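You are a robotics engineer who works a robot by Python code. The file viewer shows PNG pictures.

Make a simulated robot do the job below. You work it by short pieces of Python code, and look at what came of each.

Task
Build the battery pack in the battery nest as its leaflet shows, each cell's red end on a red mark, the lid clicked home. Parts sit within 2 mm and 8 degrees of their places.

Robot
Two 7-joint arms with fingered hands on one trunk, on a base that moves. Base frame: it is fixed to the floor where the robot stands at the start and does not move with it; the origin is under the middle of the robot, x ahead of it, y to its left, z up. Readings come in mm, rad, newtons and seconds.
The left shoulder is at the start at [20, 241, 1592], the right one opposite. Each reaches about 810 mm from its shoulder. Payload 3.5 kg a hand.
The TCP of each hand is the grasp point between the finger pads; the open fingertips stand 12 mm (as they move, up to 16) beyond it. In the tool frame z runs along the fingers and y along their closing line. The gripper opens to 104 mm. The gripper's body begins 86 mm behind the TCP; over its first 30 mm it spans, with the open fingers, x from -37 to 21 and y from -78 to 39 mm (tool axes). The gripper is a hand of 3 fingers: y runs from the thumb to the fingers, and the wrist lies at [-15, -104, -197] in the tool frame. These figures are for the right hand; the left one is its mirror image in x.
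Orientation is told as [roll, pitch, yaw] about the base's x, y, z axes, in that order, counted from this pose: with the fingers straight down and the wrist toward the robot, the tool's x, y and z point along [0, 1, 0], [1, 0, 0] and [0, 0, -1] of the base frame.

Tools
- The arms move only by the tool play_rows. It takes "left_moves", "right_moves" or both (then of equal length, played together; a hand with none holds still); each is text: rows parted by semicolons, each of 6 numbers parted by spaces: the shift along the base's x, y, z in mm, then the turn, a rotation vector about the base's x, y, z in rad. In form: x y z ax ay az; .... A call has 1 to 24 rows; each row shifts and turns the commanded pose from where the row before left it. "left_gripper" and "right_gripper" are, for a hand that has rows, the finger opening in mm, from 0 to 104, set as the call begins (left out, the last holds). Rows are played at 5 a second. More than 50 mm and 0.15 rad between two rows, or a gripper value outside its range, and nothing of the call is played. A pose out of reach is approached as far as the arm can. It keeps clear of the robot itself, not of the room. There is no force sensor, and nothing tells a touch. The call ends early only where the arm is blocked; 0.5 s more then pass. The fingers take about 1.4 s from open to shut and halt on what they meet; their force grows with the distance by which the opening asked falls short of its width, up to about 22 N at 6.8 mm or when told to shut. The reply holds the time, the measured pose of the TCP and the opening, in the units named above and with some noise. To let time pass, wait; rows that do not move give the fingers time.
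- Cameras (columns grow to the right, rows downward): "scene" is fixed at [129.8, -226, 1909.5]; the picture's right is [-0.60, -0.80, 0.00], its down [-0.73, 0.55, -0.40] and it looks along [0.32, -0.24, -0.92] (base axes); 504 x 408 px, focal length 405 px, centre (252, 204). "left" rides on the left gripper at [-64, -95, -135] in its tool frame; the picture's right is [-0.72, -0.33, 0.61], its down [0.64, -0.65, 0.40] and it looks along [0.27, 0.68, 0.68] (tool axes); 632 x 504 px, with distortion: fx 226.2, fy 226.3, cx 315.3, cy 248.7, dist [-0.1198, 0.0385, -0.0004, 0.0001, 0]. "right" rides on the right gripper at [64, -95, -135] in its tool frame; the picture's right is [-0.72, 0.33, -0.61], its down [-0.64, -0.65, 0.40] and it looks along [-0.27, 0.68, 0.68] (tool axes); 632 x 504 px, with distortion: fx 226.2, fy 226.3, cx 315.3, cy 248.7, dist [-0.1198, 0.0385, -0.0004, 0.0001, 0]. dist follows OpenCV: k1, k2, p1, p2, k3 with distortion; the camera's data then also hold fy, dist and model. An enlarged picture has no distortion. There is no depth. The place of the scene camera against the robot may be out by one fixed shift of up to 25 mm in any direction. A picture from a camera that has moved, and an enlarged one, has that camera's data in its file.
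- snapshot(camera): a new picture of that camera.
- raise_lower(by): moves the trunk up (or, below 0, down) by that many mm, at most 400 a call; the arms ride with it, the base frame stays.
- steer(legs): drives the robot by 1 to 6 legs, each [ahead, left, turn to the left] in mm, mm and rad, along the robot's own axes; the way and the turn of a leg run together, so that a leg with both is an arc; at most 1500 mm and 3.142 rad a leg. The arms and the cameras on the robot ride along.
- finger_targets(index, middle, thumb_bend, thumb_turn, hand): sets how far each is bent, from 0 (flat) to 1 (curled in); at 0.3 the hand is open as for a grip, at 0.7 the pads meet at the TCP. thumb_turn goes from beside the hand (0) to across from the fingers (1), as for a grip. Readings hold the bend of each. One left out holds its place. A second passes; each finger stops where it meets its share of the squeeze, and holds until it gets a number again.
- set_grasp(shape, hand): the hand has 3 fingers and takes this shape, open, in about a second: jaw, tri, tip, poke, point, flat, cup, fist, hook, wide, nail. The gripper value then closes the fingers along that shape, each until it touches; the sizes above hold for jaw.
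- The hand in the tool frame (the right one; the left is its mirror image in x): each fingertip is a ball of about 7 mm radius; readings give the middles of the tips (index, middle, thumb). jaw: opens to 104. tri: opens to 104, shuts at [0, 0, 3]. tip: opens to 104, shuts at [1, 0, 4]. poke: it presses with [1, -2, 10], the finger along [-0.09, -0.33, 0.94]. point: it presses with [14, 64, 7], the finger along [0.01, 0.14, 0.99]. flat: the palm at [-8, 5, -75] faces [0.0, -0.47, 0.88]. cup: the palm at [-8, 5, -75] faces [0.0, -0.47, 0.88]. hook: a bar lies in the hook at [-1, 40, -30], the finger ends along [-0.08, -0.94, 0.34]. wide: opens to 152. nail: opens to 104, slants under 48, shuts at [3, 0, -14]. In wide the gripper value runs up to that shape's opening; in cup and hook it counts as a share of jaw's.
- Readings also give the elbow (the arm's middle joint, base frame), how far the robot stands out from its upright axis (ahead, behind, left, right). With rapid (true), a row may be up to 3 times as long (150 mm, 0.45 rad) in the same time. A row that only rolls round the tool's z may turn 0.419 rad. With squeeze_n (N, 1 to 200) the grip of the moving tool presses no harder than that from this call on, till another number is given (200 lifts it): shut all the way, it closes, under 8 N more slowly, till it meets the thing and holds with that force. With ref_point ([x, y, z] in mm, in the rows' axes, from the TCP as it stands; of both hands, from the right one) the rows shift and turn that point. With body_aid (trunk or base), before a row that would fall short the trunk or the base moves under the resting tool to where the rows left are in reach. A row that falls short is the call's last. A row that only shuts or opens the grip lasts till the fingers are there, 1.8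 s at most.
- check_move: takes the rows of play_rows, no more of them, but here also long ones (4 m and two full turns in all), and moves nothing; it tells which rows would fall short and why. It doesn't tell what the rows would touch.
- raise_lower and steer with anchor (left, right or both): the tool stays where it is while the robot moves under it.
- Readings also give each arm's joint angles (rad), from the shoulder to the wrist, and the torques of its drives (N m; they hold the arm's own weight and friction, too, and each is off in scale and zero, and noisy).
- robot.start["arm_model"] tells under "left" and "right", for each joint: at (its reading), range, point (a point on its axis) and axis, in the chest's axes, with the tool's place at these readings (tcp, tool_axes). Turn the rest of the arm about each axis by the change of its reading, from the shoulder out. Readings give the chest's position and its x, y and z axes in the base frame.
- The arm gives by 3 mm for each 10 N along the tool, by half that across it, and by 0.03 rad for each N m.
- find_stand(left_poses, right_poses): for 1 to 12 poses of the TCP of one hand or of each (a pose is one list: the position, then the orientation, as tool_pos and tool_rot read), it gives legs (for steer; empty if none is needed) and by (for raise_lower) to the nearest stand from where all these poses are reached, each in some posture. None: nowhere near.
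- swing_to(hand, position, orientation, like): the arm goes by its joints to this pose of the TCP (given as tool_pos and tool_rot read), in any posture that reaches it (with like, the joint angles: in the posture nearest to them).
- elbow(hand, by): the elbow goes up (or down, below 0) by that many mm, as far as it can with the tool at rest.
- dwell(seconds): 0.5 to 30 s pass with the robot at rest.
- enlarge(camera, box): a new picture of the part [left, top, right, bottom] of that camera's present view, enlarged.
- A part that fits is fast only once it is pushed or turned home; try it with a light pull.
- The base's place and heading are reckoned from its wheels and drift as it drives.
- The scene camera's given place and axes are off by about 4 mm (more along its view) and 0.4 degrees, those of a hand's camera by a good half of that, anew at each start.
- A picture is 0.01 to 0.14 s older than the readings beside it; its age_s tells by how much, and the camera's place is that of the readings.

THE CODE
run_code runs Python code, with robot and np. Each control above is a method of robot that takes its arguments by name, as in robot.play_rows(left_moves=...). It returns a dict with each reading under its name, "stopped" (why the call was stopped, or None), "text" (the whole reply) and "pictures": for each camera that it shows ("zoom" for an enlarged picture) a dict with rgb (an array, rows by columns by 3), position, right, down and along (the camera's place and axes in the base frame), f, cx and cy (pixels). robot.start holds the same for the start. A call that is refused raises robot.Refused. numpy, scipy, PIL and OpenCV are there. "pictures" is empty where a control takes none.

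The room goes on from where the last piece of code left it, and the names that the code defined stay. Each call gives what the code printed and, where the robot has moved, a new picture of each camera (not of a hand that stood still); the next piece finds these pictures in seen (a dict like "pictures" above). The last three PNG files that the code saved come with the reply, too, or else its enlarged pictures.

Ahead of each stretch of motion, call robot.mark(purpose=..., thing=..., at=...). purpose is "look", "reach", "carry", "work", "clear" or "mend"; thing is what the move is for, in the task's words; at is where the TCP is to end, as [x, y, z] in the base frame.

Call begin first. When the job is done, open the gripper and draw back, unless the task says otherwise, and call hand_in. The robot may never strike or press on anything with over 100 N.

Request:
begin()

```text
The code runs in /workdir/runs/start0.
time: 0.0
left_tool_pos: [278.1, -53.8, 1128.8]
left_tool_rot: [0.001, -0.001, 0.001]
left_finger_gap: 103.5
left_shape: jaw
left_bend: [0.3, 0.3, 0.3, 0.97]
left_fingertips: [[-5.5, 58.2, 3.1], [11.0, 59.3, 4.2], [0.4, -58.8, 2.3]]
left_joint angles: [0.36, 0.082, -1.405, 1.758, -0.271, -1.628, 1.384]
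left_joint torques: [5.27, -4.88, 2.12, 4.9, -0.55, 0.17, 0.08]
left_elbow: [130.7, 235.7, 1307.3]
right_tool_pos: [314.9, -472.4, 1112.0]
right_tool_rot: [0.0, 0.001, -0.001]
right_finger_gap: 103.5
right_shape: jaw
right_bend: [0.3, 0.3, 0.3, 0.97]
right_fingertips: [[6.1, 59.0, 3.4], [-10.9, 59.6, 4.7], [0.2, -58.8, 2.6]]
right_joint angles: [-0.442, 1.292, -0.326, 1.731, 0.452, -0.321, 0.871]
right_joint torques: [3.8, 9.47, 4.18, 1.0, -0.12, 0.37, -0.03]
right_elbow: [5.3, -529.2, 1496.6]
trunk travel left (down, up): [-686.0, 68.0]
robot x, y, heading: [0.5, 0.8, -0.002]
stands out: [390.0, 240.0, 303.0, 593.0]
chest position: [0.1, -0.0, 1592.7]
chest axes: [[1.0, 0.0, -0.0011], [0.0, 1.0, 0.0], [0.0011, 0.0, 1.0]]
at 0 s; pictures: scene, right, left
```

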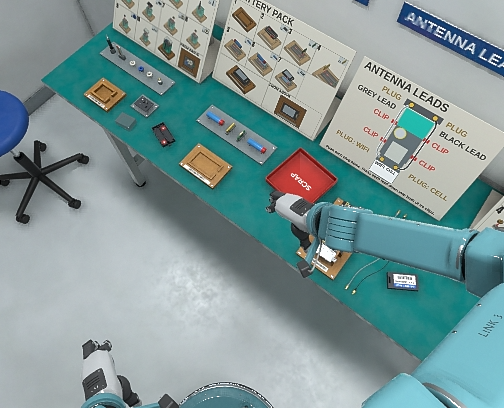

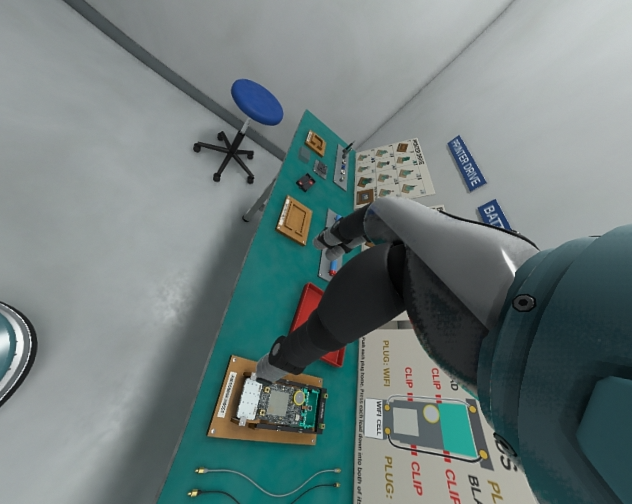

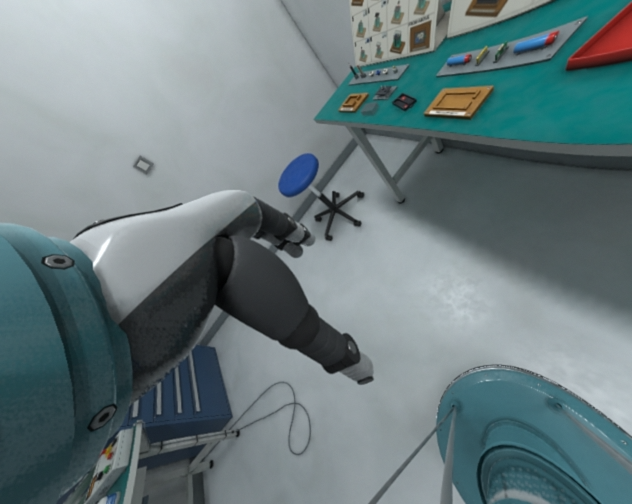

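```python
from PIL import Image
import cv2, json
def save(p,name): Image.fromarray(p['rgb']).save(name)
print(robot.start.keys())
print({k:v for k,v in robot.start['pictures']['scene'].items() if k!='rgb'})
r=robot.enlarge(camera='scene',box=[210,0,360,140]); save(r['pictures']['zoom'],'a.png'); print(r['text'])
r=robot.enlarge(camera='scene',box=[140,90,290,200]); save(r['pictures']['zoom'],'b.png'); print(r['text'])
print(r['pictures']['zoom']['rgb'].shape)
```

```text
dict_keys(['stopped', 'text', 'time', 'left_tool_pos', 'left_tool_rot', 'left_finger_gap', 'left_shape', 'left_bend', 'left_fingertips', 'left_joint angles', 'left_joint torques', 'left_elbow', 'right_tool_pos', 'right_tool_rot', 'right_finger_gap', 'right_shape', 'right_bend', 'right_fingertips', 'right_joint angles', 'right_joint torques', 'right_elbow', 'trunk travel left (down, up)', 'robot x, y, heading', 'stands out', 'chest position', 'chest axes', 'pictures', 'arm_model'])
{'position': array([ 129.8, -226. , 1909.5]), 'right': array([-0.6048, -0.7964,  0.    ]), 'down': array([-0.7291,  0.5536, -0.4024]), 'along': array([ 0.3205, -0.2434, -0.9155]), 'f': 405.2, 'cx': 252.0, 'cy': 204.0, 'age_s': 0.043}
2.91 times; it has an f, cx and cy of its own
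3.36 times; it has an f, cx and cy of its own
(408, 504, 3)
at 0 s; pictures: a.png, b.png
```

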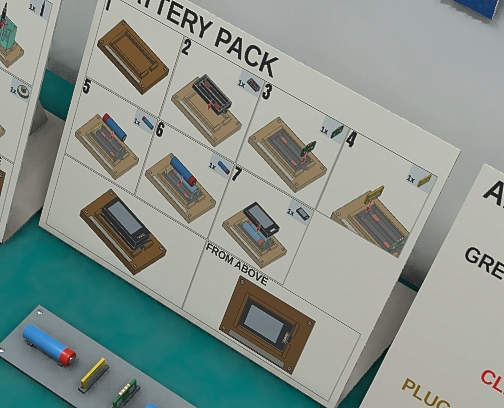

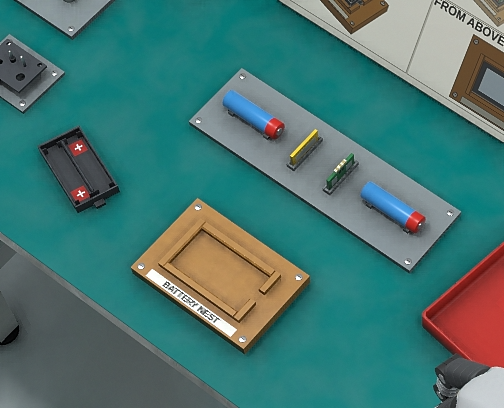

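```python
def zoom(cam,box):
    return robot.enlarge(camera=cam,box=box)['pictures']['zoom']
def big(p,s=2): 
    return cv2.resize(p['rgb'],None,fx=s,fy=s,interpolation=cv2.INTER_CUBIC)
def sv(a,n): Image.fromarray(a).save(n)
sv(big(zoom('scene',[222,0,297,62])),'a.png')
sv(big(zoom('scene',[275,22,355,87])),'b.png')
sv(big(zoom('scene',[218,50,318,131])),'c.png')
```

```text
at 0 s; pictures: a.png, b.png, c.png
```

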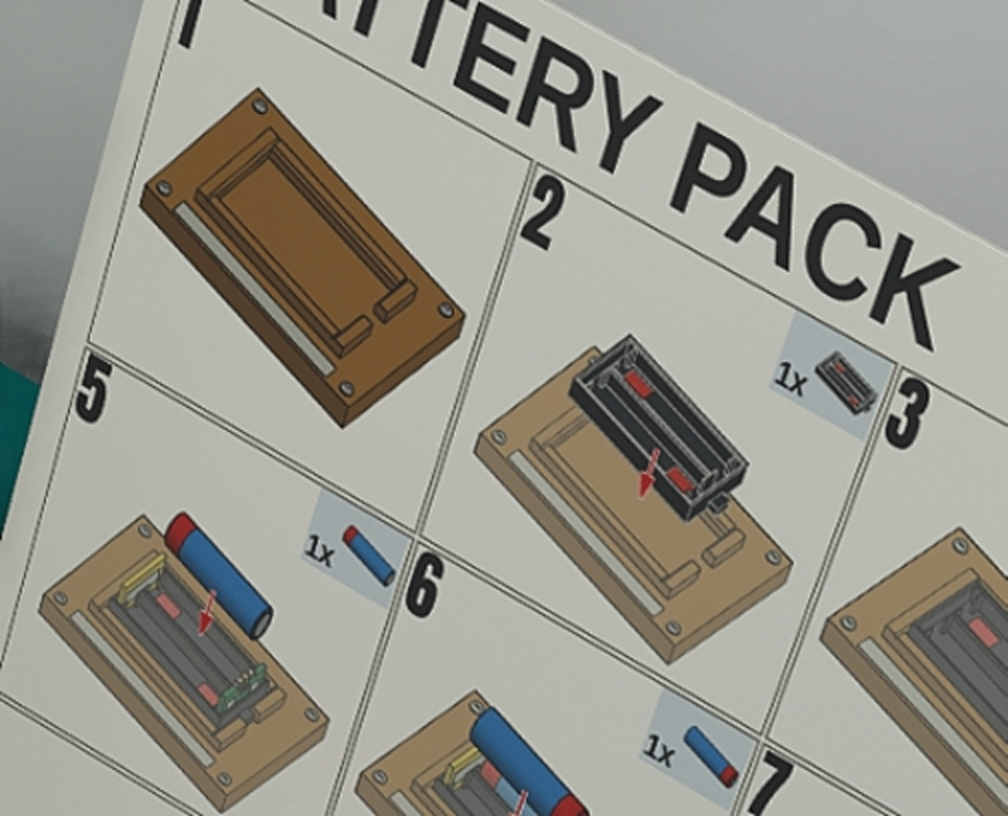

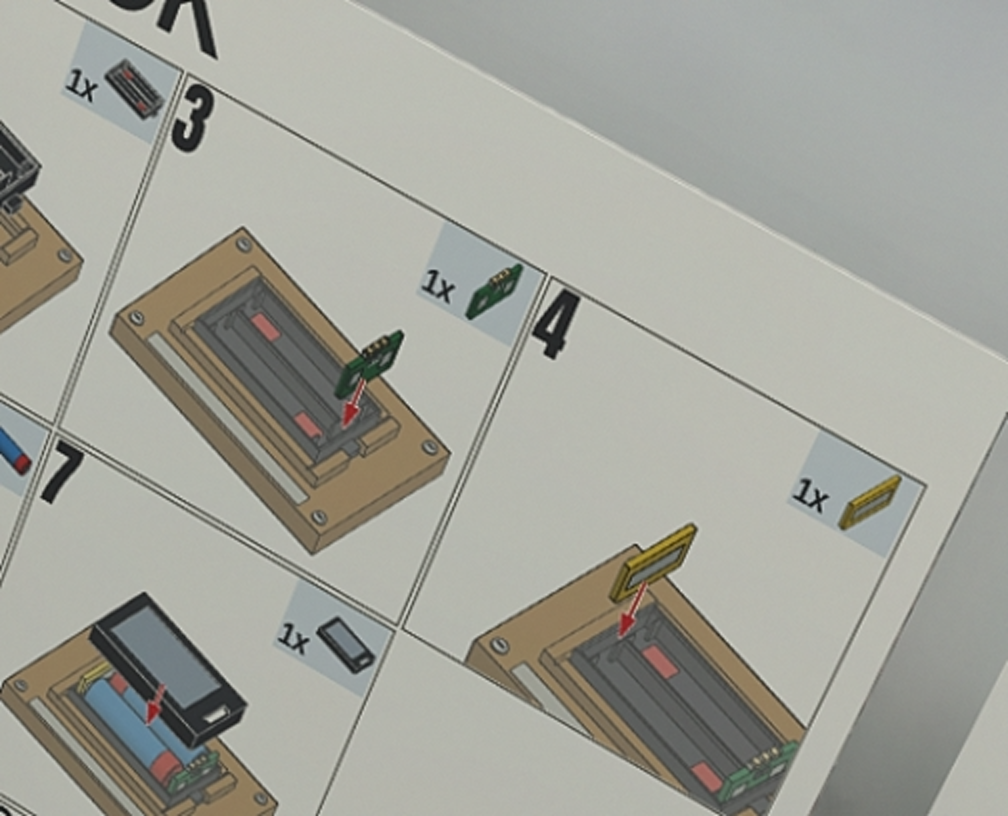

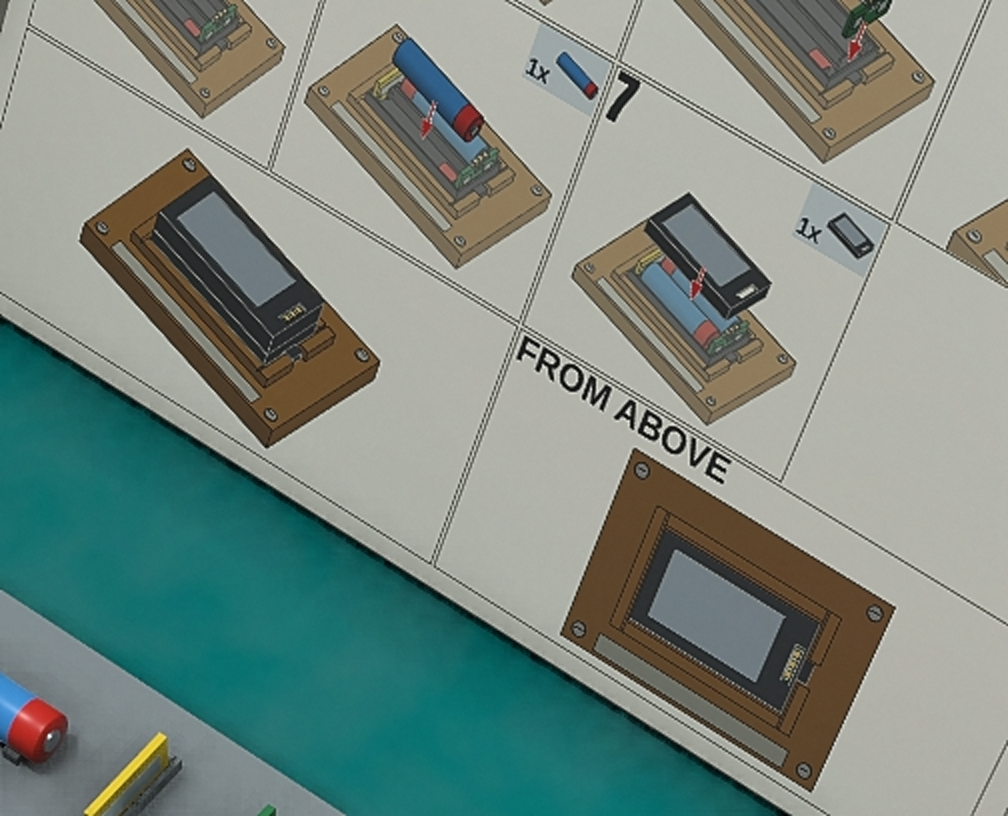

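```python
sv(big(zoom('scene',[70,40,200,150])),'a.png')
sv(big(zoom('scene',[340,215,460,310])),'b.png')
sv(big(zoom('scene',[255,140,375,290])),'c.png')
```

```text
at 0 s; pictures: a.png, b.png, c.png
```

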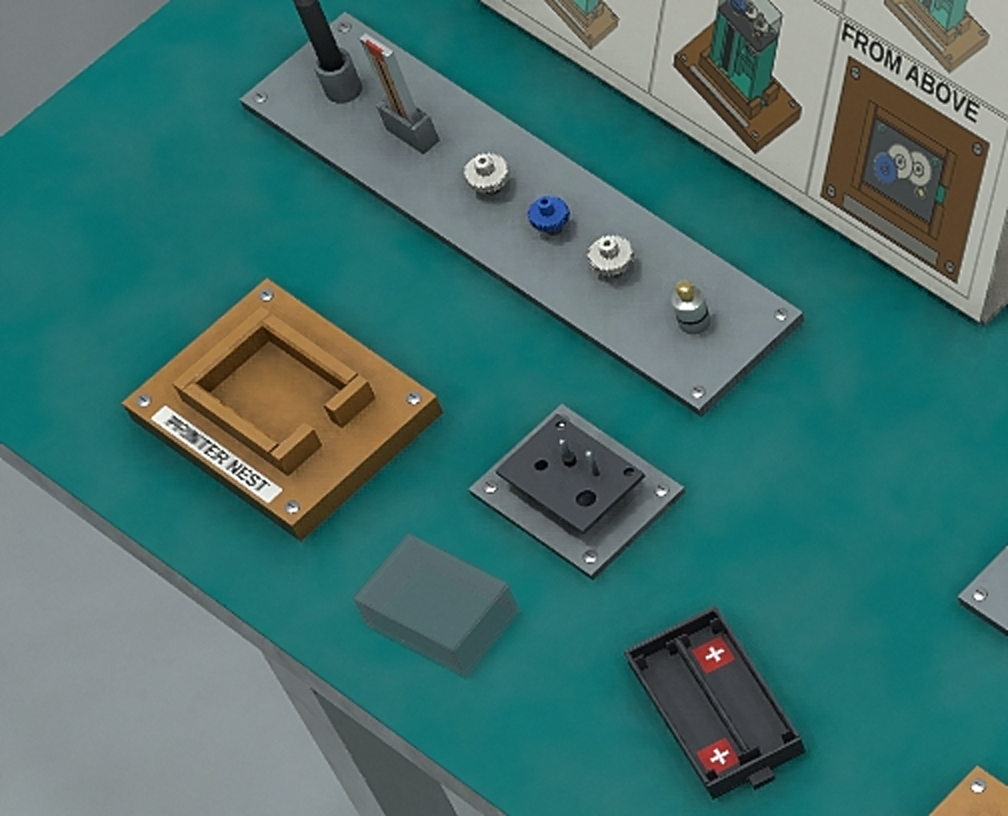

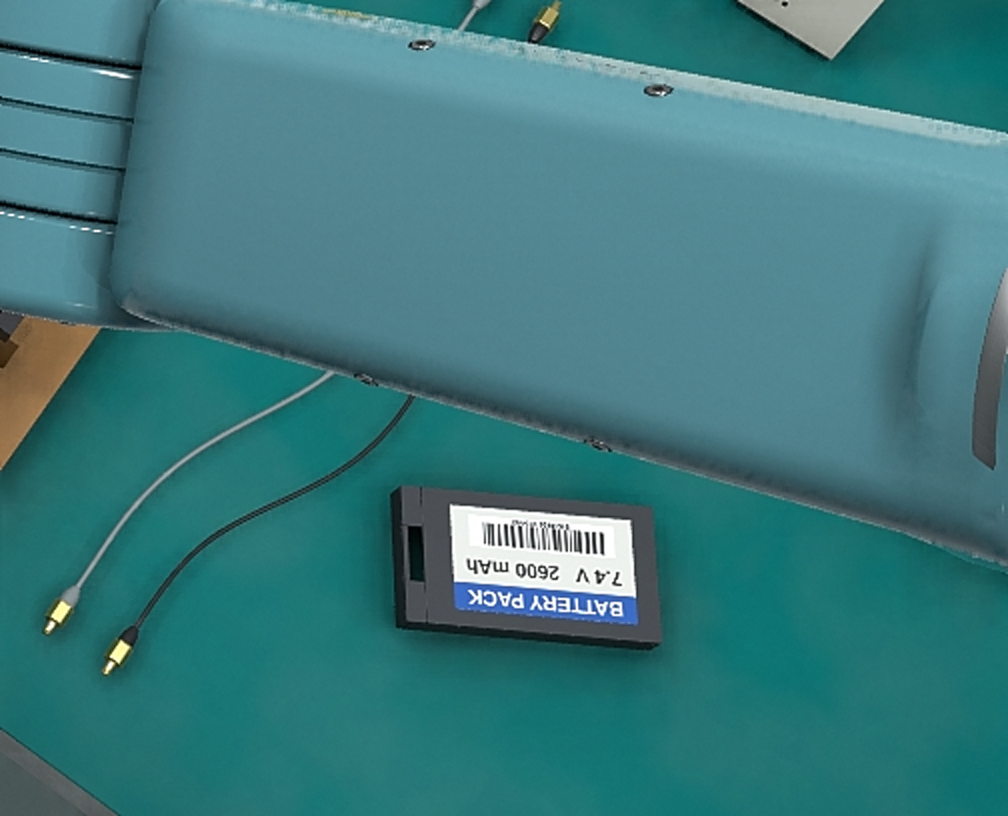

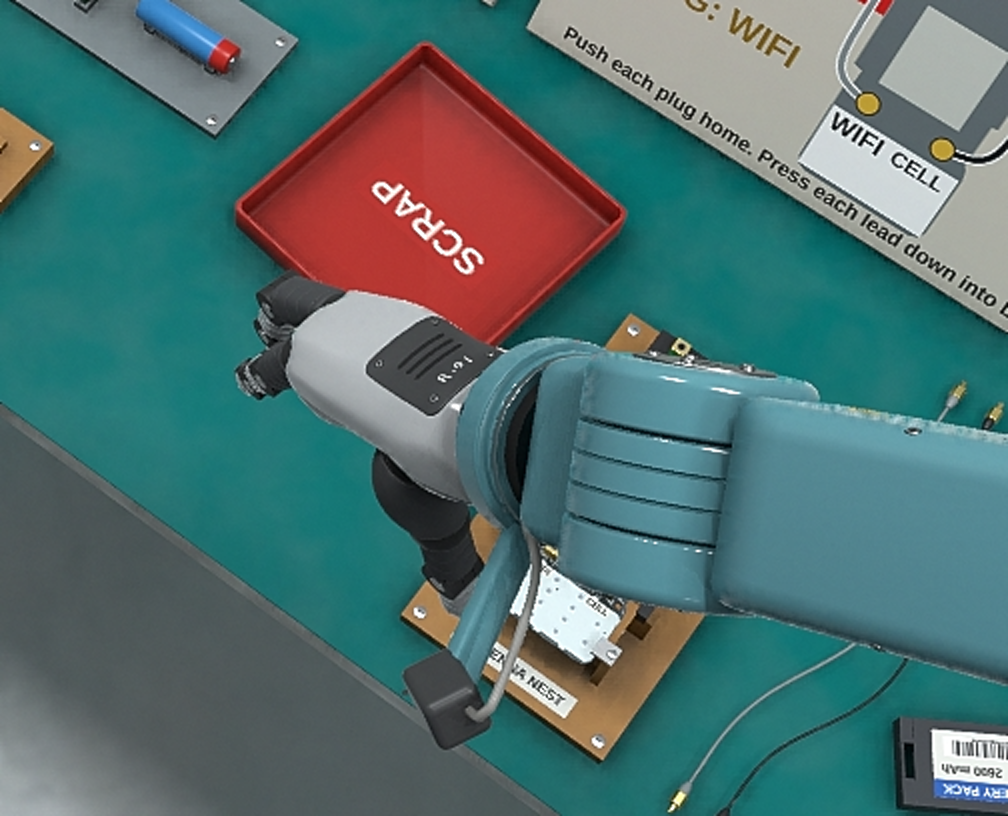

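```python
Z={}
Z['s0']=zoom('scene',[172,135,244,193]); sv(big(Z['s0']),'a.png')
Z['r0']=zoom('right',[245,175,355,263]); sv(big(Z['r0']),'b.png')
Z['l0']=zoom('left',[400,45,510,133]); sv(big(Z['l0']),'c.png')
for k in Z: print(k,{a:b for a,b in Z[k].items() if a!='rgb'},Z[k]['rgb'].shape)
print({a:b for a,b in robot.start['pictures']['right'].items() if a!='rgb'})
print(json.dumps(robot.start['arm_model'],default=lambda x:x.tolist()))
```

```text
s0 {'position': array([ 129.8, -226. , 1909.5]), 'right': array([-0.6048, -0.7964,  0.    ]), 'down': array([-0.7291,  0.5536, -0.4024]), 'along': array([ 0.3205, -0.2434, -0.9155]), 'f': 2836.2, 'cx': 560.0, 'cy': 484.0, 'age_s': 0.043} (408, 504, 3)
r0 {'position': array([ 219.4, -407.1, 1248.7]), 'right': array([ 0.3276, -0.719 ,  0.6129]), 'down': array([-0.6526, -0.6413, -0.4037]), 'along': array([ 0.6833, -0.2677, -0.6793]), 'f': 1268.3, 'cx': 404.7, 'cy': 422.8, 'age_s': 0.043} (504, 632, 3)
l0 {'position': array([ 183.1, -118.3, 1266.4]), 'right': array([-0.3267, -0.7187, -0.6138]), 'down': array([-0.6529,  0.6411, -0.4033]), 'along': array([ 0.6834,  0.269 , -0.6787]), 'f': 1107.9, 'cx': -426.4, 'cy': 1097.1, 'age_s': 0.023} (504, 632, 3)
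{'position': array([ 219.4, -407.1, 1248.7]), 'right': array([ 0.3276, -0.719 ,  0.6129]), 'down': array([-0.6526, -0.6413, -0.4037]), 'along': array([ 0.6833, -0.2677, -0.6793]), 'f': 226.2, 'cx': 315.3, 'cy': 248.7, 'fy': 226.3, 'dist': array([-1.198e-01,  3.850e-02, -4.000e-04,  1.000e-04,  0.000e+00]), 'model': 'radial', 'age_s': 0.043}
{"left": {"at": [0.36006, 0.08133, -1.40482, 1.75807, -0.26983, -1.62804, 1.38335], "range": [[-1.15192, 2.96706], [-0.40143, 2.56563], [-2.56563, 2.56563], [0.03491, 2.51327], [-2.86234, 2.86234], [-2.00713, 2.00713], [-3.00197, 3.00197]], "point": [[20.0, 173.5, 0.0], [20.0, 240.5, 0.0], [51.8, 247.9, -84.4], [131.2, 236.8, -281.8], [152.3, 146.4, -294.2], [173.9, -39.3, -264.5], [207.0, -39.2, -308.4]], "axis": [[0.0, -1.0, 0.0], [0.9358, 0.0, 0.3524], [-0.3512, -0.0813, 0.9327], [-0.9183, -0.1646, -0.3601], [-0.1143, 0.981, -0.1571], [-0.7839, -0.1862, -0.5923], [-0.6027, -0.0007, 0.798]], "slides": [false, false, false, false, false, false, false], "tcp": [278.6, -54.2, -461.6], "tool_axes": [[-0.0003, 1.0, 0.0007], [1.0, 0.0003, 0.0011], [0.0011, 0.0007, -1.0]]}, "right": {"at": [-0.44209, 1.29137, -0.32655, 1.73206, 0.45274, -0.32062, 0.87092], "range": [[-1.15192, 2.96706], [-0.40143, 2.56563], [-2.56563, 2.56563], [0.03491, 2.51327], [-2.86234, 2.86234], [-2.00713, 2.00713], [-3.00197, 3.00197]], "point": [[20.0, -173.5, 0.0], [20.0, -240.5, 0.0], [9.3, -327.5, -22.6], [5.2, -527.9, -94.8], [70.6, -533.2, -161.6], [209.5, -487.5, -281.8], [242.6, -487.4, -325.7]], "axis": [[0.0, -1.0, 0.0], [-0.9038, 0.0, 0.4279], [-0.118, -0.9612, -0.2493], [0.6795, -0.2612, 0.6856], [0.7337, 0.2416, -0.635], [0.6109, -0.6437, 0.4609], [0.6026, 0.0005, -0.798]], "slides": [false, false, false, false, false, false, false], "tcp": [314.1, -472.3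, -479.0], "tool_axes": [[-0.0008, 1.0, 0.0], [1.0, 0.0008, 0.001], [0.001, 0.0, -1.0]]}}
at 0 s; pictures: a.png, b.png, c.png
```

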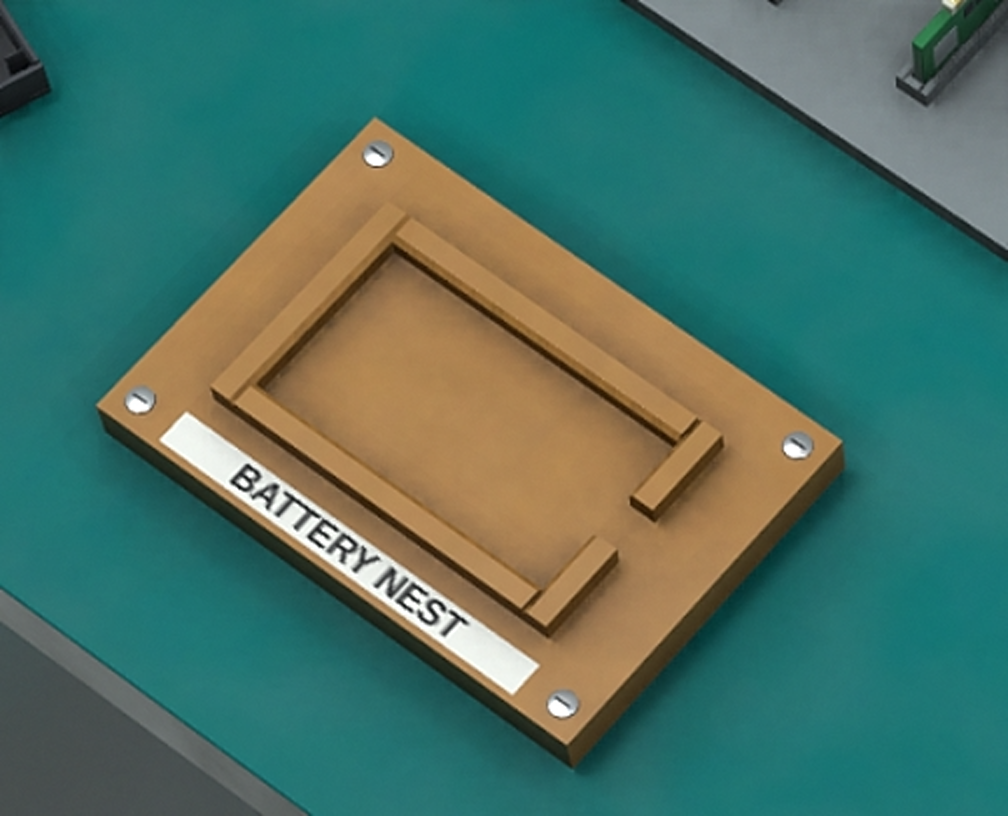

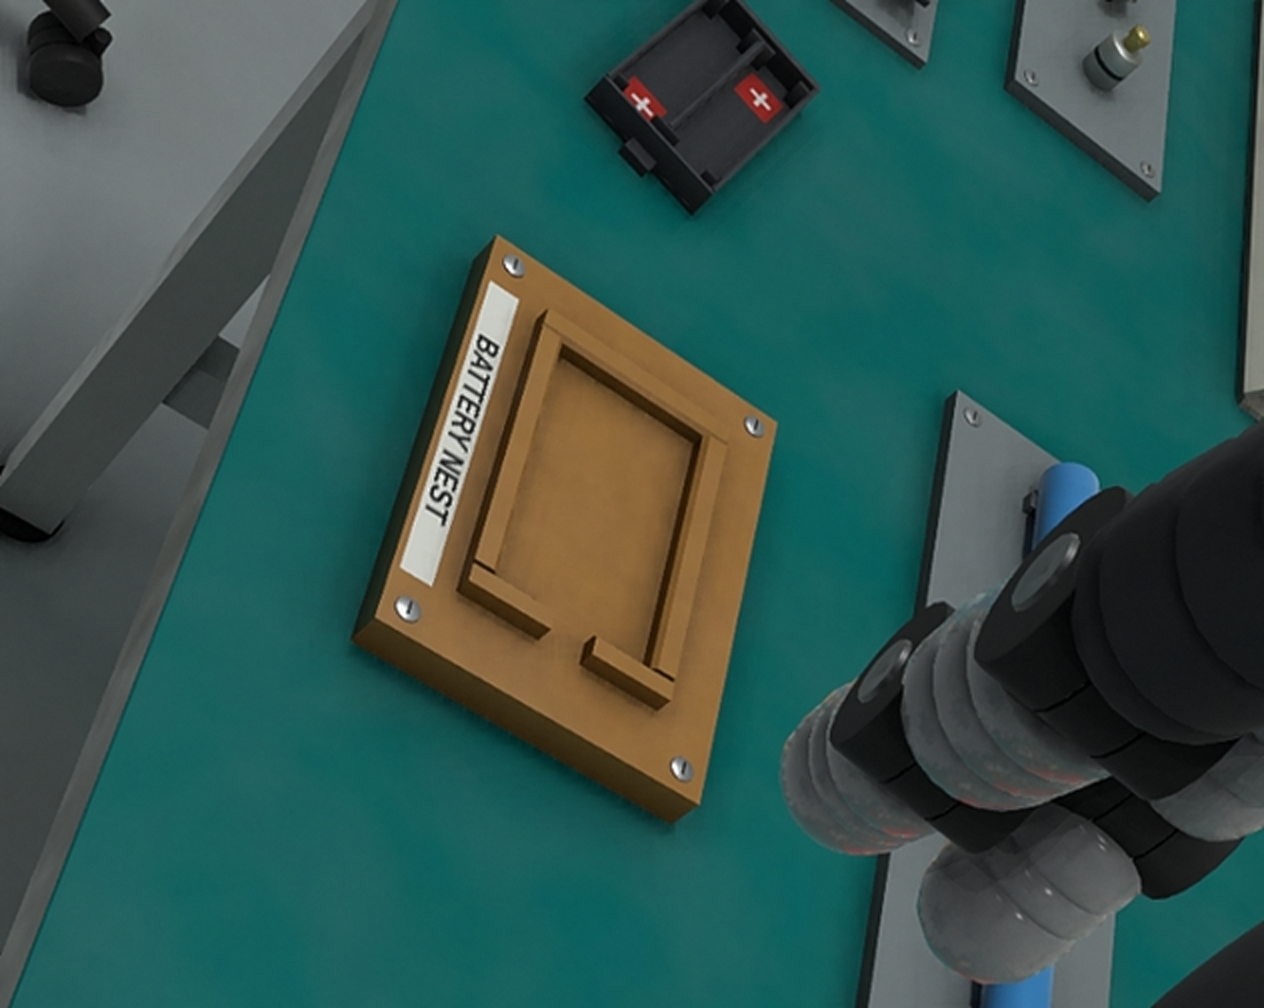

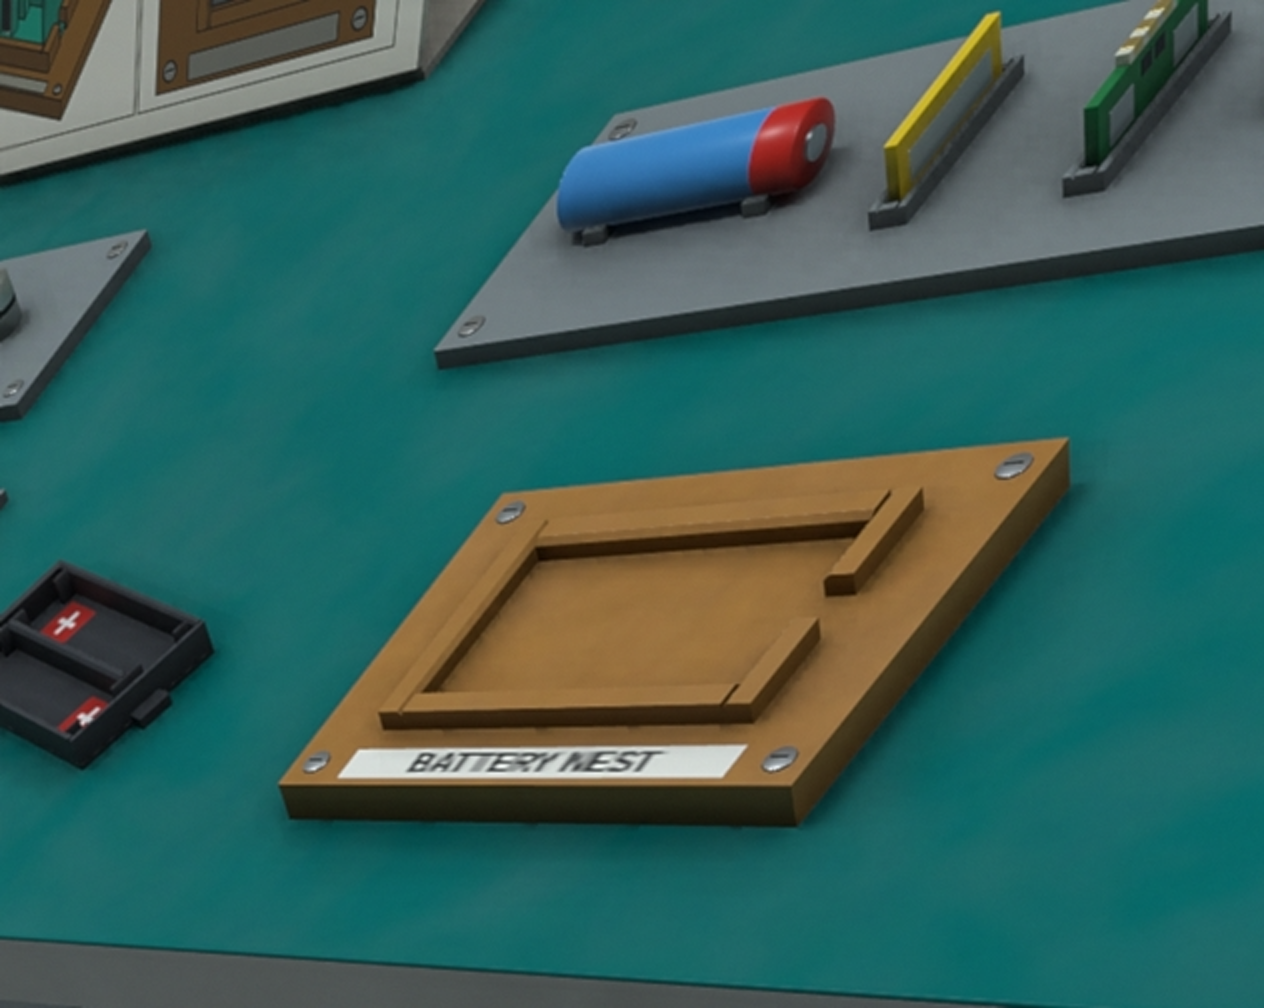

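```python
def ray(p,u,v,s=2):
    u=u/s; v=v/s
    if 'dist' in p and p.get('dist') is not None:
        K=np.array([[p['f'],0,p['cx']],[0,p.get('fy',p['f']),p['cy']],[0,0,1]])
        x,y=cv2.undistortPointsIter(np.array([[[u,v]]],float),K,np.array(p['dist']),None,None,(3,100,1e-9))[0,0]
    else:
        x=(u-p['cx'])/p['f']; y=(v-p['cy'])/p['f']
    d=x*np.array(p['right'])+y*np.array(p['down'])+np.array(p['along'])
    return np.array(p['position'],float),d/np.linalg.norm(d)
def tri(rays):
    A=np.zeros((3,3));b=np.zeros(3)
    for o,d in rays:
        M=np.eye(3)-np.outer(d,d);A+=M;b+=M@o
    x=np.linalg.solve(A,b)
    return x,[round(float(np.linalg.norm(np.cross(x-o,d))),2) for o,d in rays]
def onz(p,u,v,z,s=2):
    o,d=ray(p,u,v,s); return o+d*(z-o[2])/d[2]
def proj(p,X,s=2):
    X=np.atleast_2d(np.array(X,float))-np.array(p['position'])
    c=np.stack([X@p['right'],X@p['down'],X@p['along']],1)
    if 'dist' in p and p.get('dist') is not None:
        K=np.array([[p['f'],0,p['cx']],[0,p.get('fy',p['f']),p['cy']],[0,0,1]])
        return cv2.projectPoints(c,np.zeros(3),np.zeros(3),K,np.array(p['dist']))[0][:,0]*s
    return np.stack([c[:,0]/c[:,2]*p['f']+p['cx'],c[:,1]/c[:,2]*p['f']+p['cy']],1)*s
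np.set_printoptions(precision=2,suppress=True,linewidth=150)
S=[(377,154),(797,445),(562,704),(140,400)]
R=[(753,426),(681,768),(407,609),(513,265)]
L=[(510,513),(1013,465),(779,759),(316,762)]
for s,r,l in zip(S,R,L):
    a,b,c=ray(Z['s0'],*s),ray(Z['r0'],*r),ray(Z['l0'],*l)
    print(tri([a,b,c]),tri([b,c]),tri([a,b]),tri([a,c]))
```

```text
(array([ 768.62, -508.51,  815.64]), [5.65, 4.37, 4.71]) (array([ 756.84, -506.49,  822.86]), [2.67, 2.67]) (array([ 783.93, -510.69,  797.43]), [1.33, 1.33]) (array([ 765.6 , -505.96,  822.52]), [4.4, 4.4])
(array([ 649.32, -538.63,  818.14]), [5.75, 4.51, 4.19]) (array([ 639.4 , -535.89,  825.2 ]), [2.39, 2.39]) (array([ 665.6 , -543.4 ,  794.89]), [1.28, 1.28]) (array([ 647.8 , -536.22,  824.28]), [4.25, 4.25])
(array([ 629.18, -461.98,  817.54]), [5.76, 4.28, 4.18]) (array([ 620.54, -461.1 ,  823.82]), [2.27, 2.27]) (array([ 644.78, -464.06,  794.29]), [0.75, 0.75]) (array([ 627.4 , -459.71,  824.02]), [4.29, 4.29])
(array([ 748.3 , -431.5 ,  815.58]), [5.43, 4.09, 4.64]) (array([ 737.52, -430.97,  822.45]), [2.5, 2.5]) (array([ 762.42, -431.56,  798.2 ]), [0.82, 0.82]) (array([ 745.4 , -429.54,  822.25]), [4.33, 4.33])
at 0 s; pictures: none, as the robot has not moved
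```

```python
Z['s1']=zoom('scene',[140,115,190,155]); sv(big(Z['s1']),'a.png')
Z['s2']=zoom('scene',[192,98,282,171]); sv(big(Z['s2']),'b.png')
Z['l1']=zoom('left',[465,20,565,100]); sv(big(Z['l1']),'c.png')
```

```text
at 0 s; pictures: a.png, b.png, c.png
```

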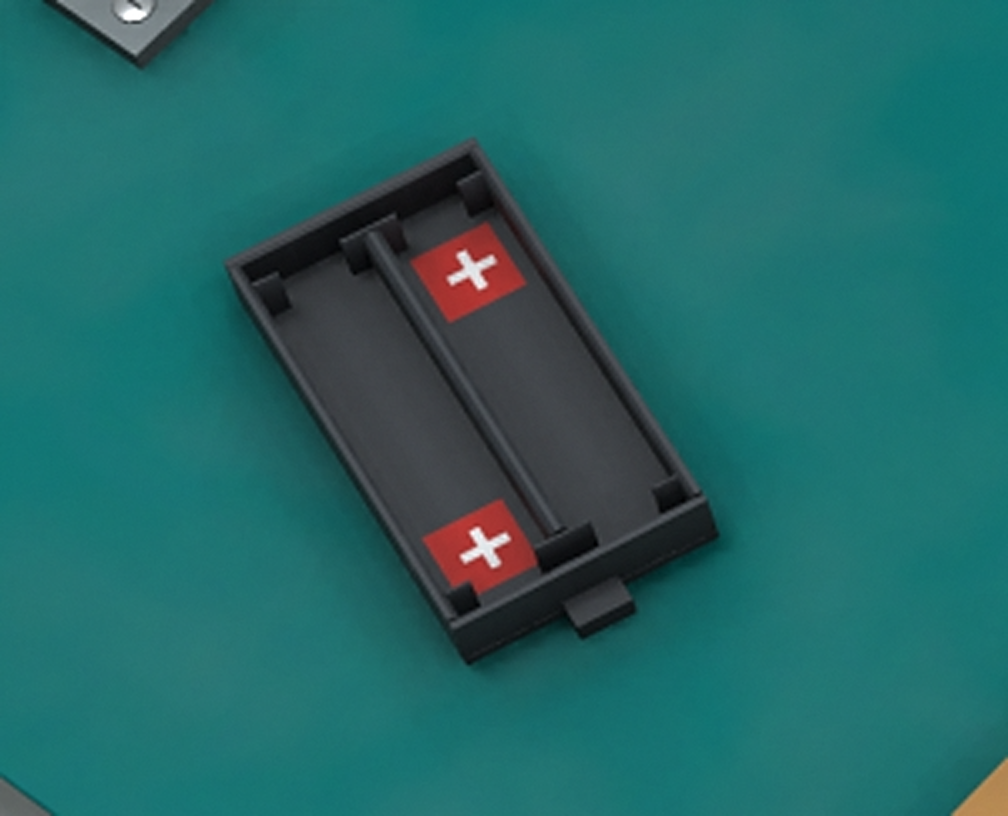

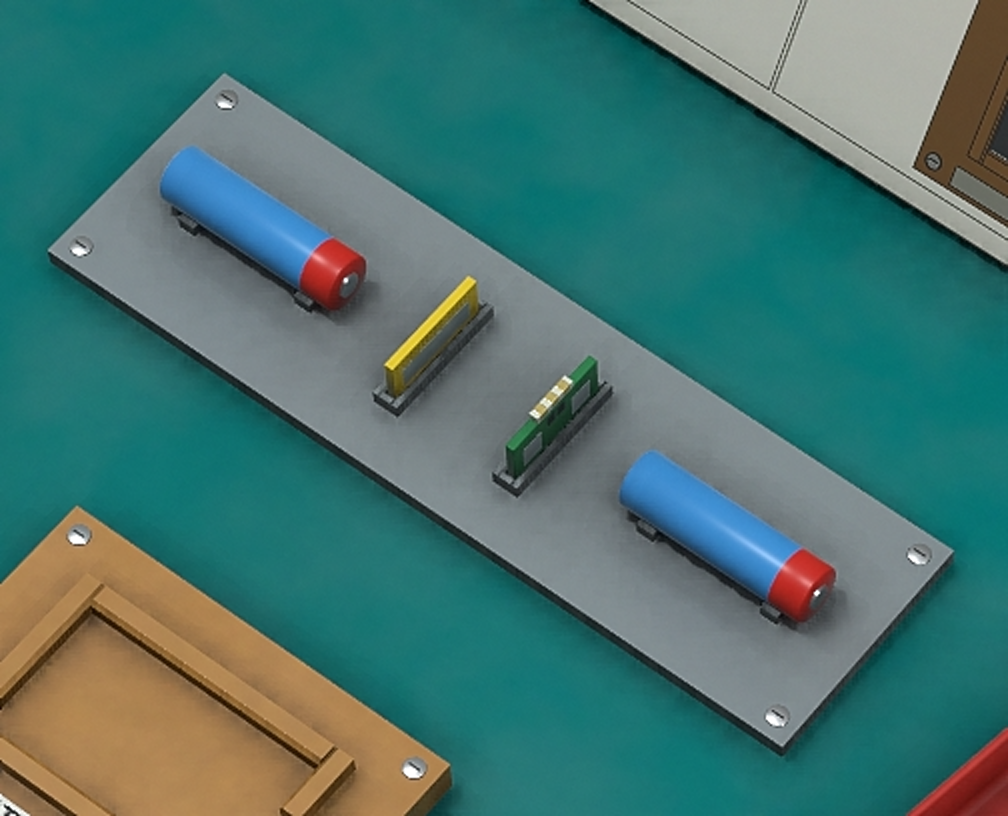

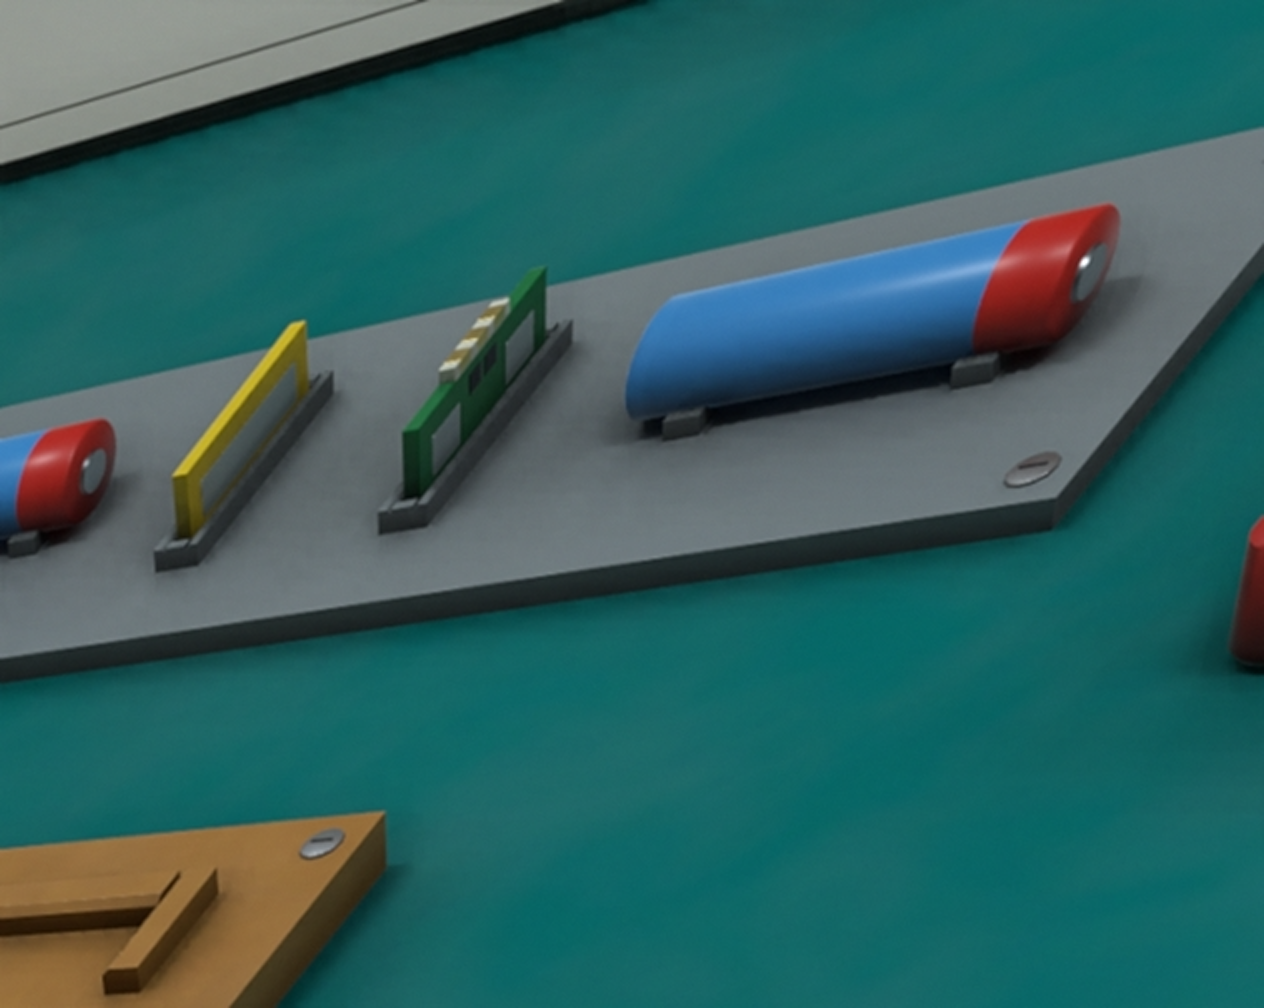

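```python
Z['s3']=zoom('scene',[375,260,431,305]); sv(big(Z['s3']),'a.png')
sv(big(zoom('scene',[290,36,325,64])),'b.png')
sv(big(zoom('scene',[215,120,255,152])),'c.png')
```

```text
at 0 s; pictures: a.png, b.png, c.png
```

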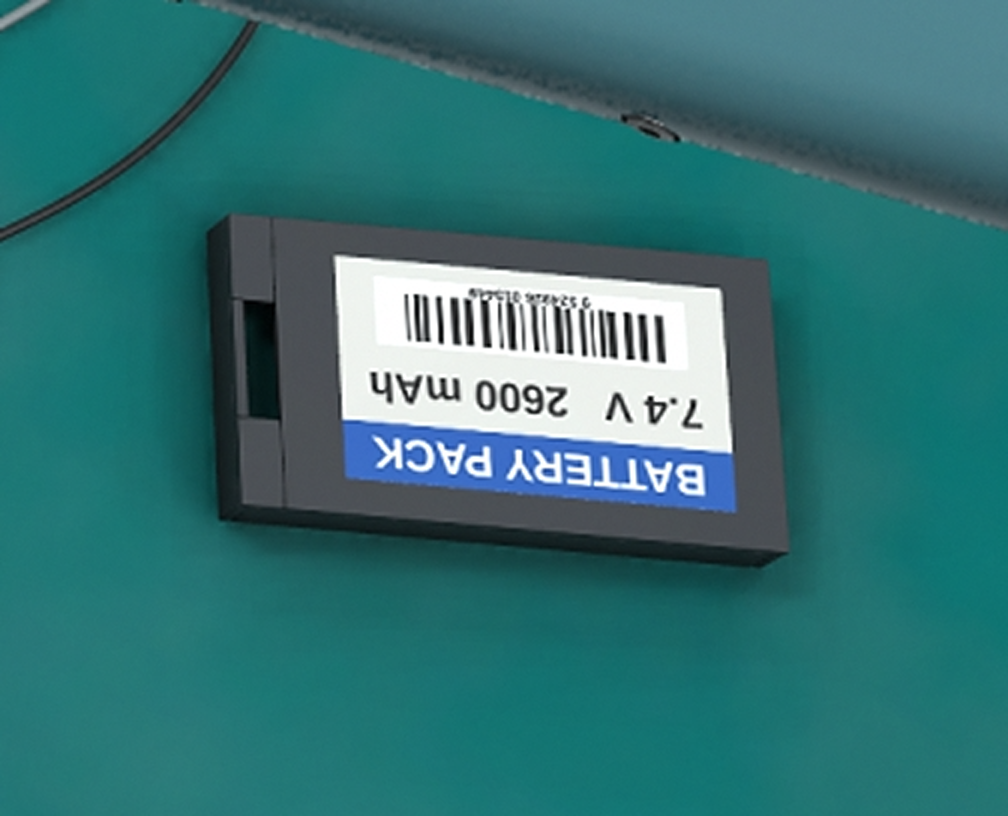

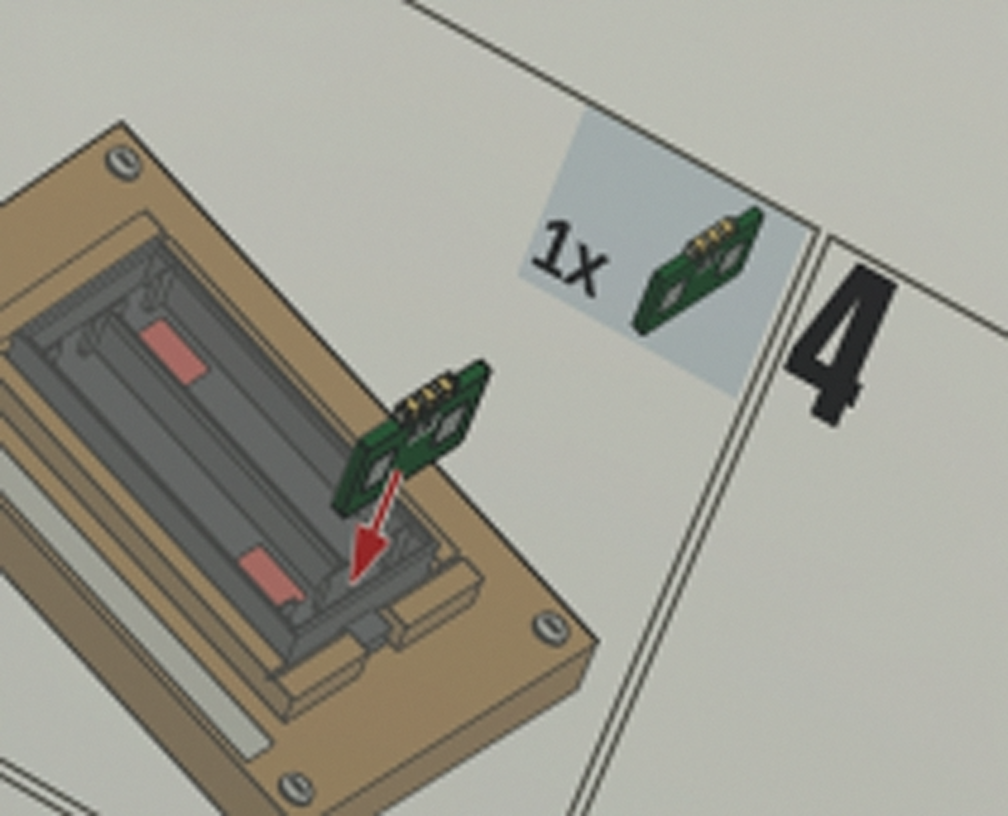

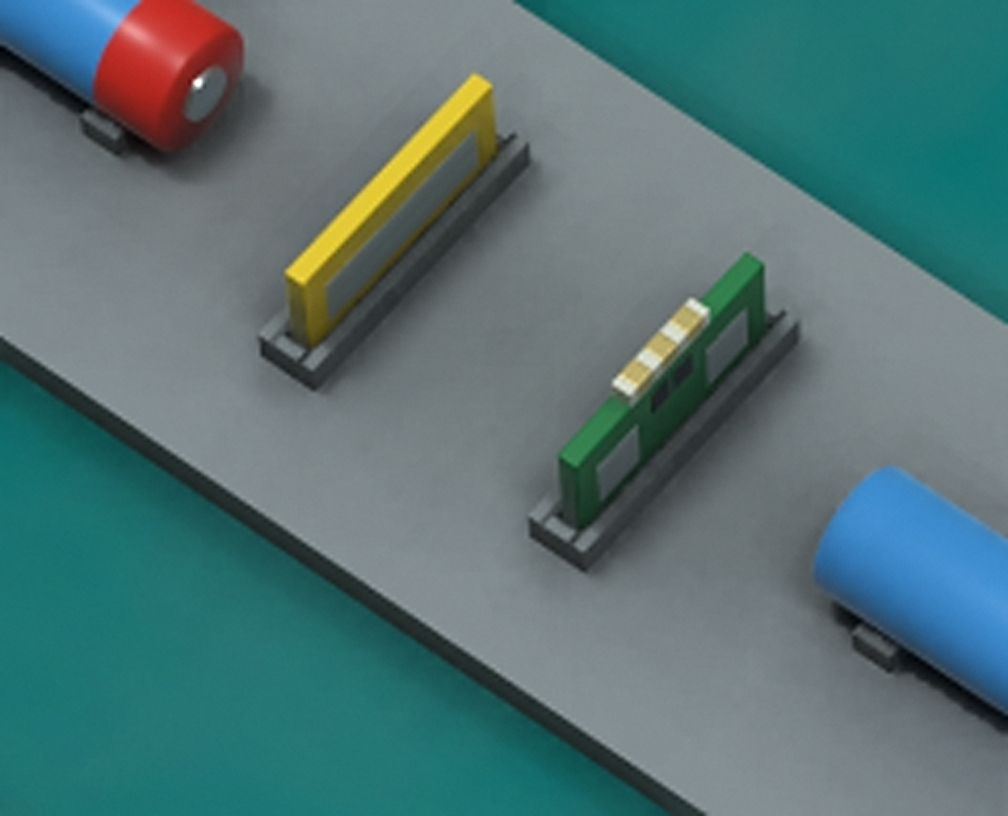

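```python
from scipy.optimize import least_squares
from scipy.spatial.transform import Rotation as Rot
obs={
'ns_fl':[('s0',377,154),('r0',753,426),('l0',510,513),('s2',79,535)],
'ns_fr':[('s0',797,445),('r0',681,768),('l0',1013,465),('l1',322,843)],
'ns_nr':[('s0',562,704),('r0',407,609),('l0',779,759)],
'ns_nl':[('s0',140,400),('r0',513,265),('l0',316,762)],
'nc_fl':[('s0',375,117),('r0',777,421),('l0',500,494)],
'nc_fr':[('s0',843,440),('r0',701,803),('l0',1069,437)],
'nc_nr':[('s0',569,741),('r0',376,616),('l0',792,786)],
'nc_nl':[('s0',97,406),('r0',497,235),('l0',279,785)],
'nb_nr':[('s0',573,768),('r0',352,640),('l0',798,825)],
'ps_fl':[('s2',226,99),('l0',622,128)],
'ps_nl':[('s2',80,246),('l0',470,326),('r0',972,415)],
'ps_nr':[('s2',777,716),('l1',1032,468)],
'plus_f':[('s1',471,270),('r0',760,98),('l0',68,623)],
'plus_n':[('s1',485,547),('r0',642,102),('l0',88,716)],
't_fr':[('s1',704,495),('r0',712,187),('l0',205,622)],
't_nr':[('s1',452,627),('r0',606,75),('l0',74,740)],
't_fl':[('s1',474,140),('r0',820,88),('l0',61,561)],
'tb_nr':[('s1',468,664),('r0',585,98),('l0',83,767)],
'y_top_n':[('s2',391,367),('l1',187,476)],
'y_top_f':[('s2',476,281),('l1',306,321)],
'g_top_n':[('s2',513,450),('l1',419,431)],
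'g_top_f':[('s2',598,361),('l1',547,267)],
'c1_tip':[('s2',349,284),('l0',817,142)],
'c2_tip':[('s2',819,599),('l1',1091,273)],
}
def corr(p,d):
    q=dict(p); Rm=Rot.from_rotvec(d[3:]).as_matrix()
    q['position']=np.array(p['position'])+d[:3]
    for k in('right','down','along'): q[k]=Rm@np.array(p[k])
    return q
names=list(obs)
X0=np.array([tri([ray(Z[k],u,v) for k,u,v in obs[n]])[0] for n in names])
ci={'s':0,'r':1,'l':2}
def res(x):
    D=x[:18].reshape(3,6); X=x[18:].reshape(-1,3); r=[]
    C={k:corr(Z[k],D[ci[k[0]]]) for k in Z}
    for n,P in zip(names,X):
        for k,u,v in obs[n]: r+=list((proj(C[k],P)[0]-[u,v])/1.5)
    r+=list(D[0,:3]/14)+list(D[0,3:]/0.005)
    for i in(1,2): r+=list(D[i,:3]/1.7)+list(D[i,3:]/0.004)
    r+=list((X[:4,2]-X[:4,2].mean())/0.1)+list((X[4:8,2]-X[4:8,2].mean())/0.1)+list((X[9:12,2]-X[9:12,2].mean())/0.1)
    return np.array(r)
o=least_squares(res,np.r_[np.zeros(18),X0.ravel()],x_scale='jac')
D0=o.x[:18].reshape(3,6); P0=dict(zip(names,o.x[18:].reshape(-1,3)))
print(o.cost,D0[:,:3],D0[:,3:]*1000)
e=P0['nc_fl']-P0['nc_fr']+P0['nc_nl']-P0['nc_nr']; th=np.arctan2(e[1],e[0]); print(np.degrees(th))
c0=np.mean([P0[n] for n in names[4:8]],0); print(c0)
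def bench(P): 
    d=np.array(P)-c0; return np.array([d[0]*np.sin(th)-d[1]*np.cos(th), d[0]*np.cos(th)+d[1]*np.sin(th), P[2]])
for n in names: print(n,P0[n],bench(P0[n]))
C0={k:corr(Z[k],D0[ci[k[0]]]) for k in Z}
zt=P0['nb_nr'][2]
for uv in [(229,213),(767,259),(789,553),(242,503)]: P=onz(C0['s3'],*uv,zt+13); print('lid',P,bench(P))
sc=corr(robot.start['pictures']['scene'],D0[0])
for uv in [(41,78),(425,360),(110,24)]: P=onz(sc,*uv,zt,1); print('edge',P,bench(P))
print('robot',bench([0,0,0]))
```

```text
18.793495588843765 [[-4.44 -5.21 -6.77]
 [-0.15 -0.28  1.78]
 [ 0.22  0.36 -1.68]] [[ 1.1  -0.47 -1.76]
 [-0.48 -1.68  1.71]
 [ 4.14 -0.04 -0.28]]
15.000555899073891
[ 694.77 -484.97  817.8 ]
ns_fl [ 762.86 -507.38  818.35] [ 39.27  59.97 818.35]
ns_fr [ 646.3  -538.41  818.36] [ 39.08 -60.65 818.36]
ns_nr [ 625.92 -461.77  818.36] [-40.23 -60.51 818.36]
ns_nl [ 742.63 -430.89  818.36] [-39.84  60.22 818.36]
nc_fl [ 771.92 -512.38  817.81] [ 46.45  67.42 817.81]
nc_fr [ 641.76 -547.23  817.81] [ 46.42 -67.32 817.81]
nc_nr [ 617.96 -457.49  817.79] [-46.42 -67.08 817.79]
nc_nl [ 747.44 -422.77  817.8 ] [-46.45  66.97 817.8 ]
nb_nr [ 617.34 -457.25  806.91] [-46.81 -67.62 806.91]
ps_fl [ 863.84 -627.6   812.25] [181.53 126.39 812.25]
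ps_nl [ 846.97 -564.12  812.25] [115.85 126.52 812.25]
ps_nr [ 601.7  -629.21  812.26] [ 115.24 -127.24  812.26]
plus_f [ 893.1  -456.45  808.41] [ 23.79 198.95 808.41]
plus_n [ 847.03 -430.25  809.59] [-13.44 161.23 809.59]
t_fr [ 829.14 -460.81  817.38] [ 11.44 136.05 817.38]
t_nr [ 832.79 -417.17  817.2 ] [-29.77 150.86 817.2 ]
t_fl [ 908.01 -468.32  816.63] [ 39.11 210.28 816.63]
tb_nr [ 832.   -417.1   807.49] [-30.04 150.12 807.49]
y_top_n [ 749.2  -606.31  827.84] [131.3   21.17 827.84]
y_top_f [ 757.68 -641.84  828.97] [167.82  20.16 828.97]
g_top_n [ 706.16 -616.95  828.34] [130.43 -23.16 828.34]
g_top_f [ 715.48 -653.16  828.68] [167.82 -23.53 828.68]
c1_tip [ 784.04 -615.84  820.07] [149.51  52.35 820.07]
c2_tip [ 620.23 -658.14  820.44] [ 147.98 -116.83  820.44]
lid [ 120.82 -690.07  819.91] [  49.56 -607.48  819.91]
lid [  66.67 -749.45  819.91] [  92.9  -675.15  819.91]
lid [  33.93 -719.46  819.91] [  55.46 -699.01  819.91]
lid [  88.35 -660.33  819.91] [  12.43 -631.14  819.91]
edge [1321.84 -233.27  806.91] [-80.82 670.84 806.91]
edge [ -98.28 -608.51  806.91] [ -85.93 -798.    806.91]
edge [1399.32 -545.01  806.91] [240.35 665.   806.91]
robot [-648.27 -545.57    0.  ]
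at 0 s; pictures: none, as the robot has not moved
```

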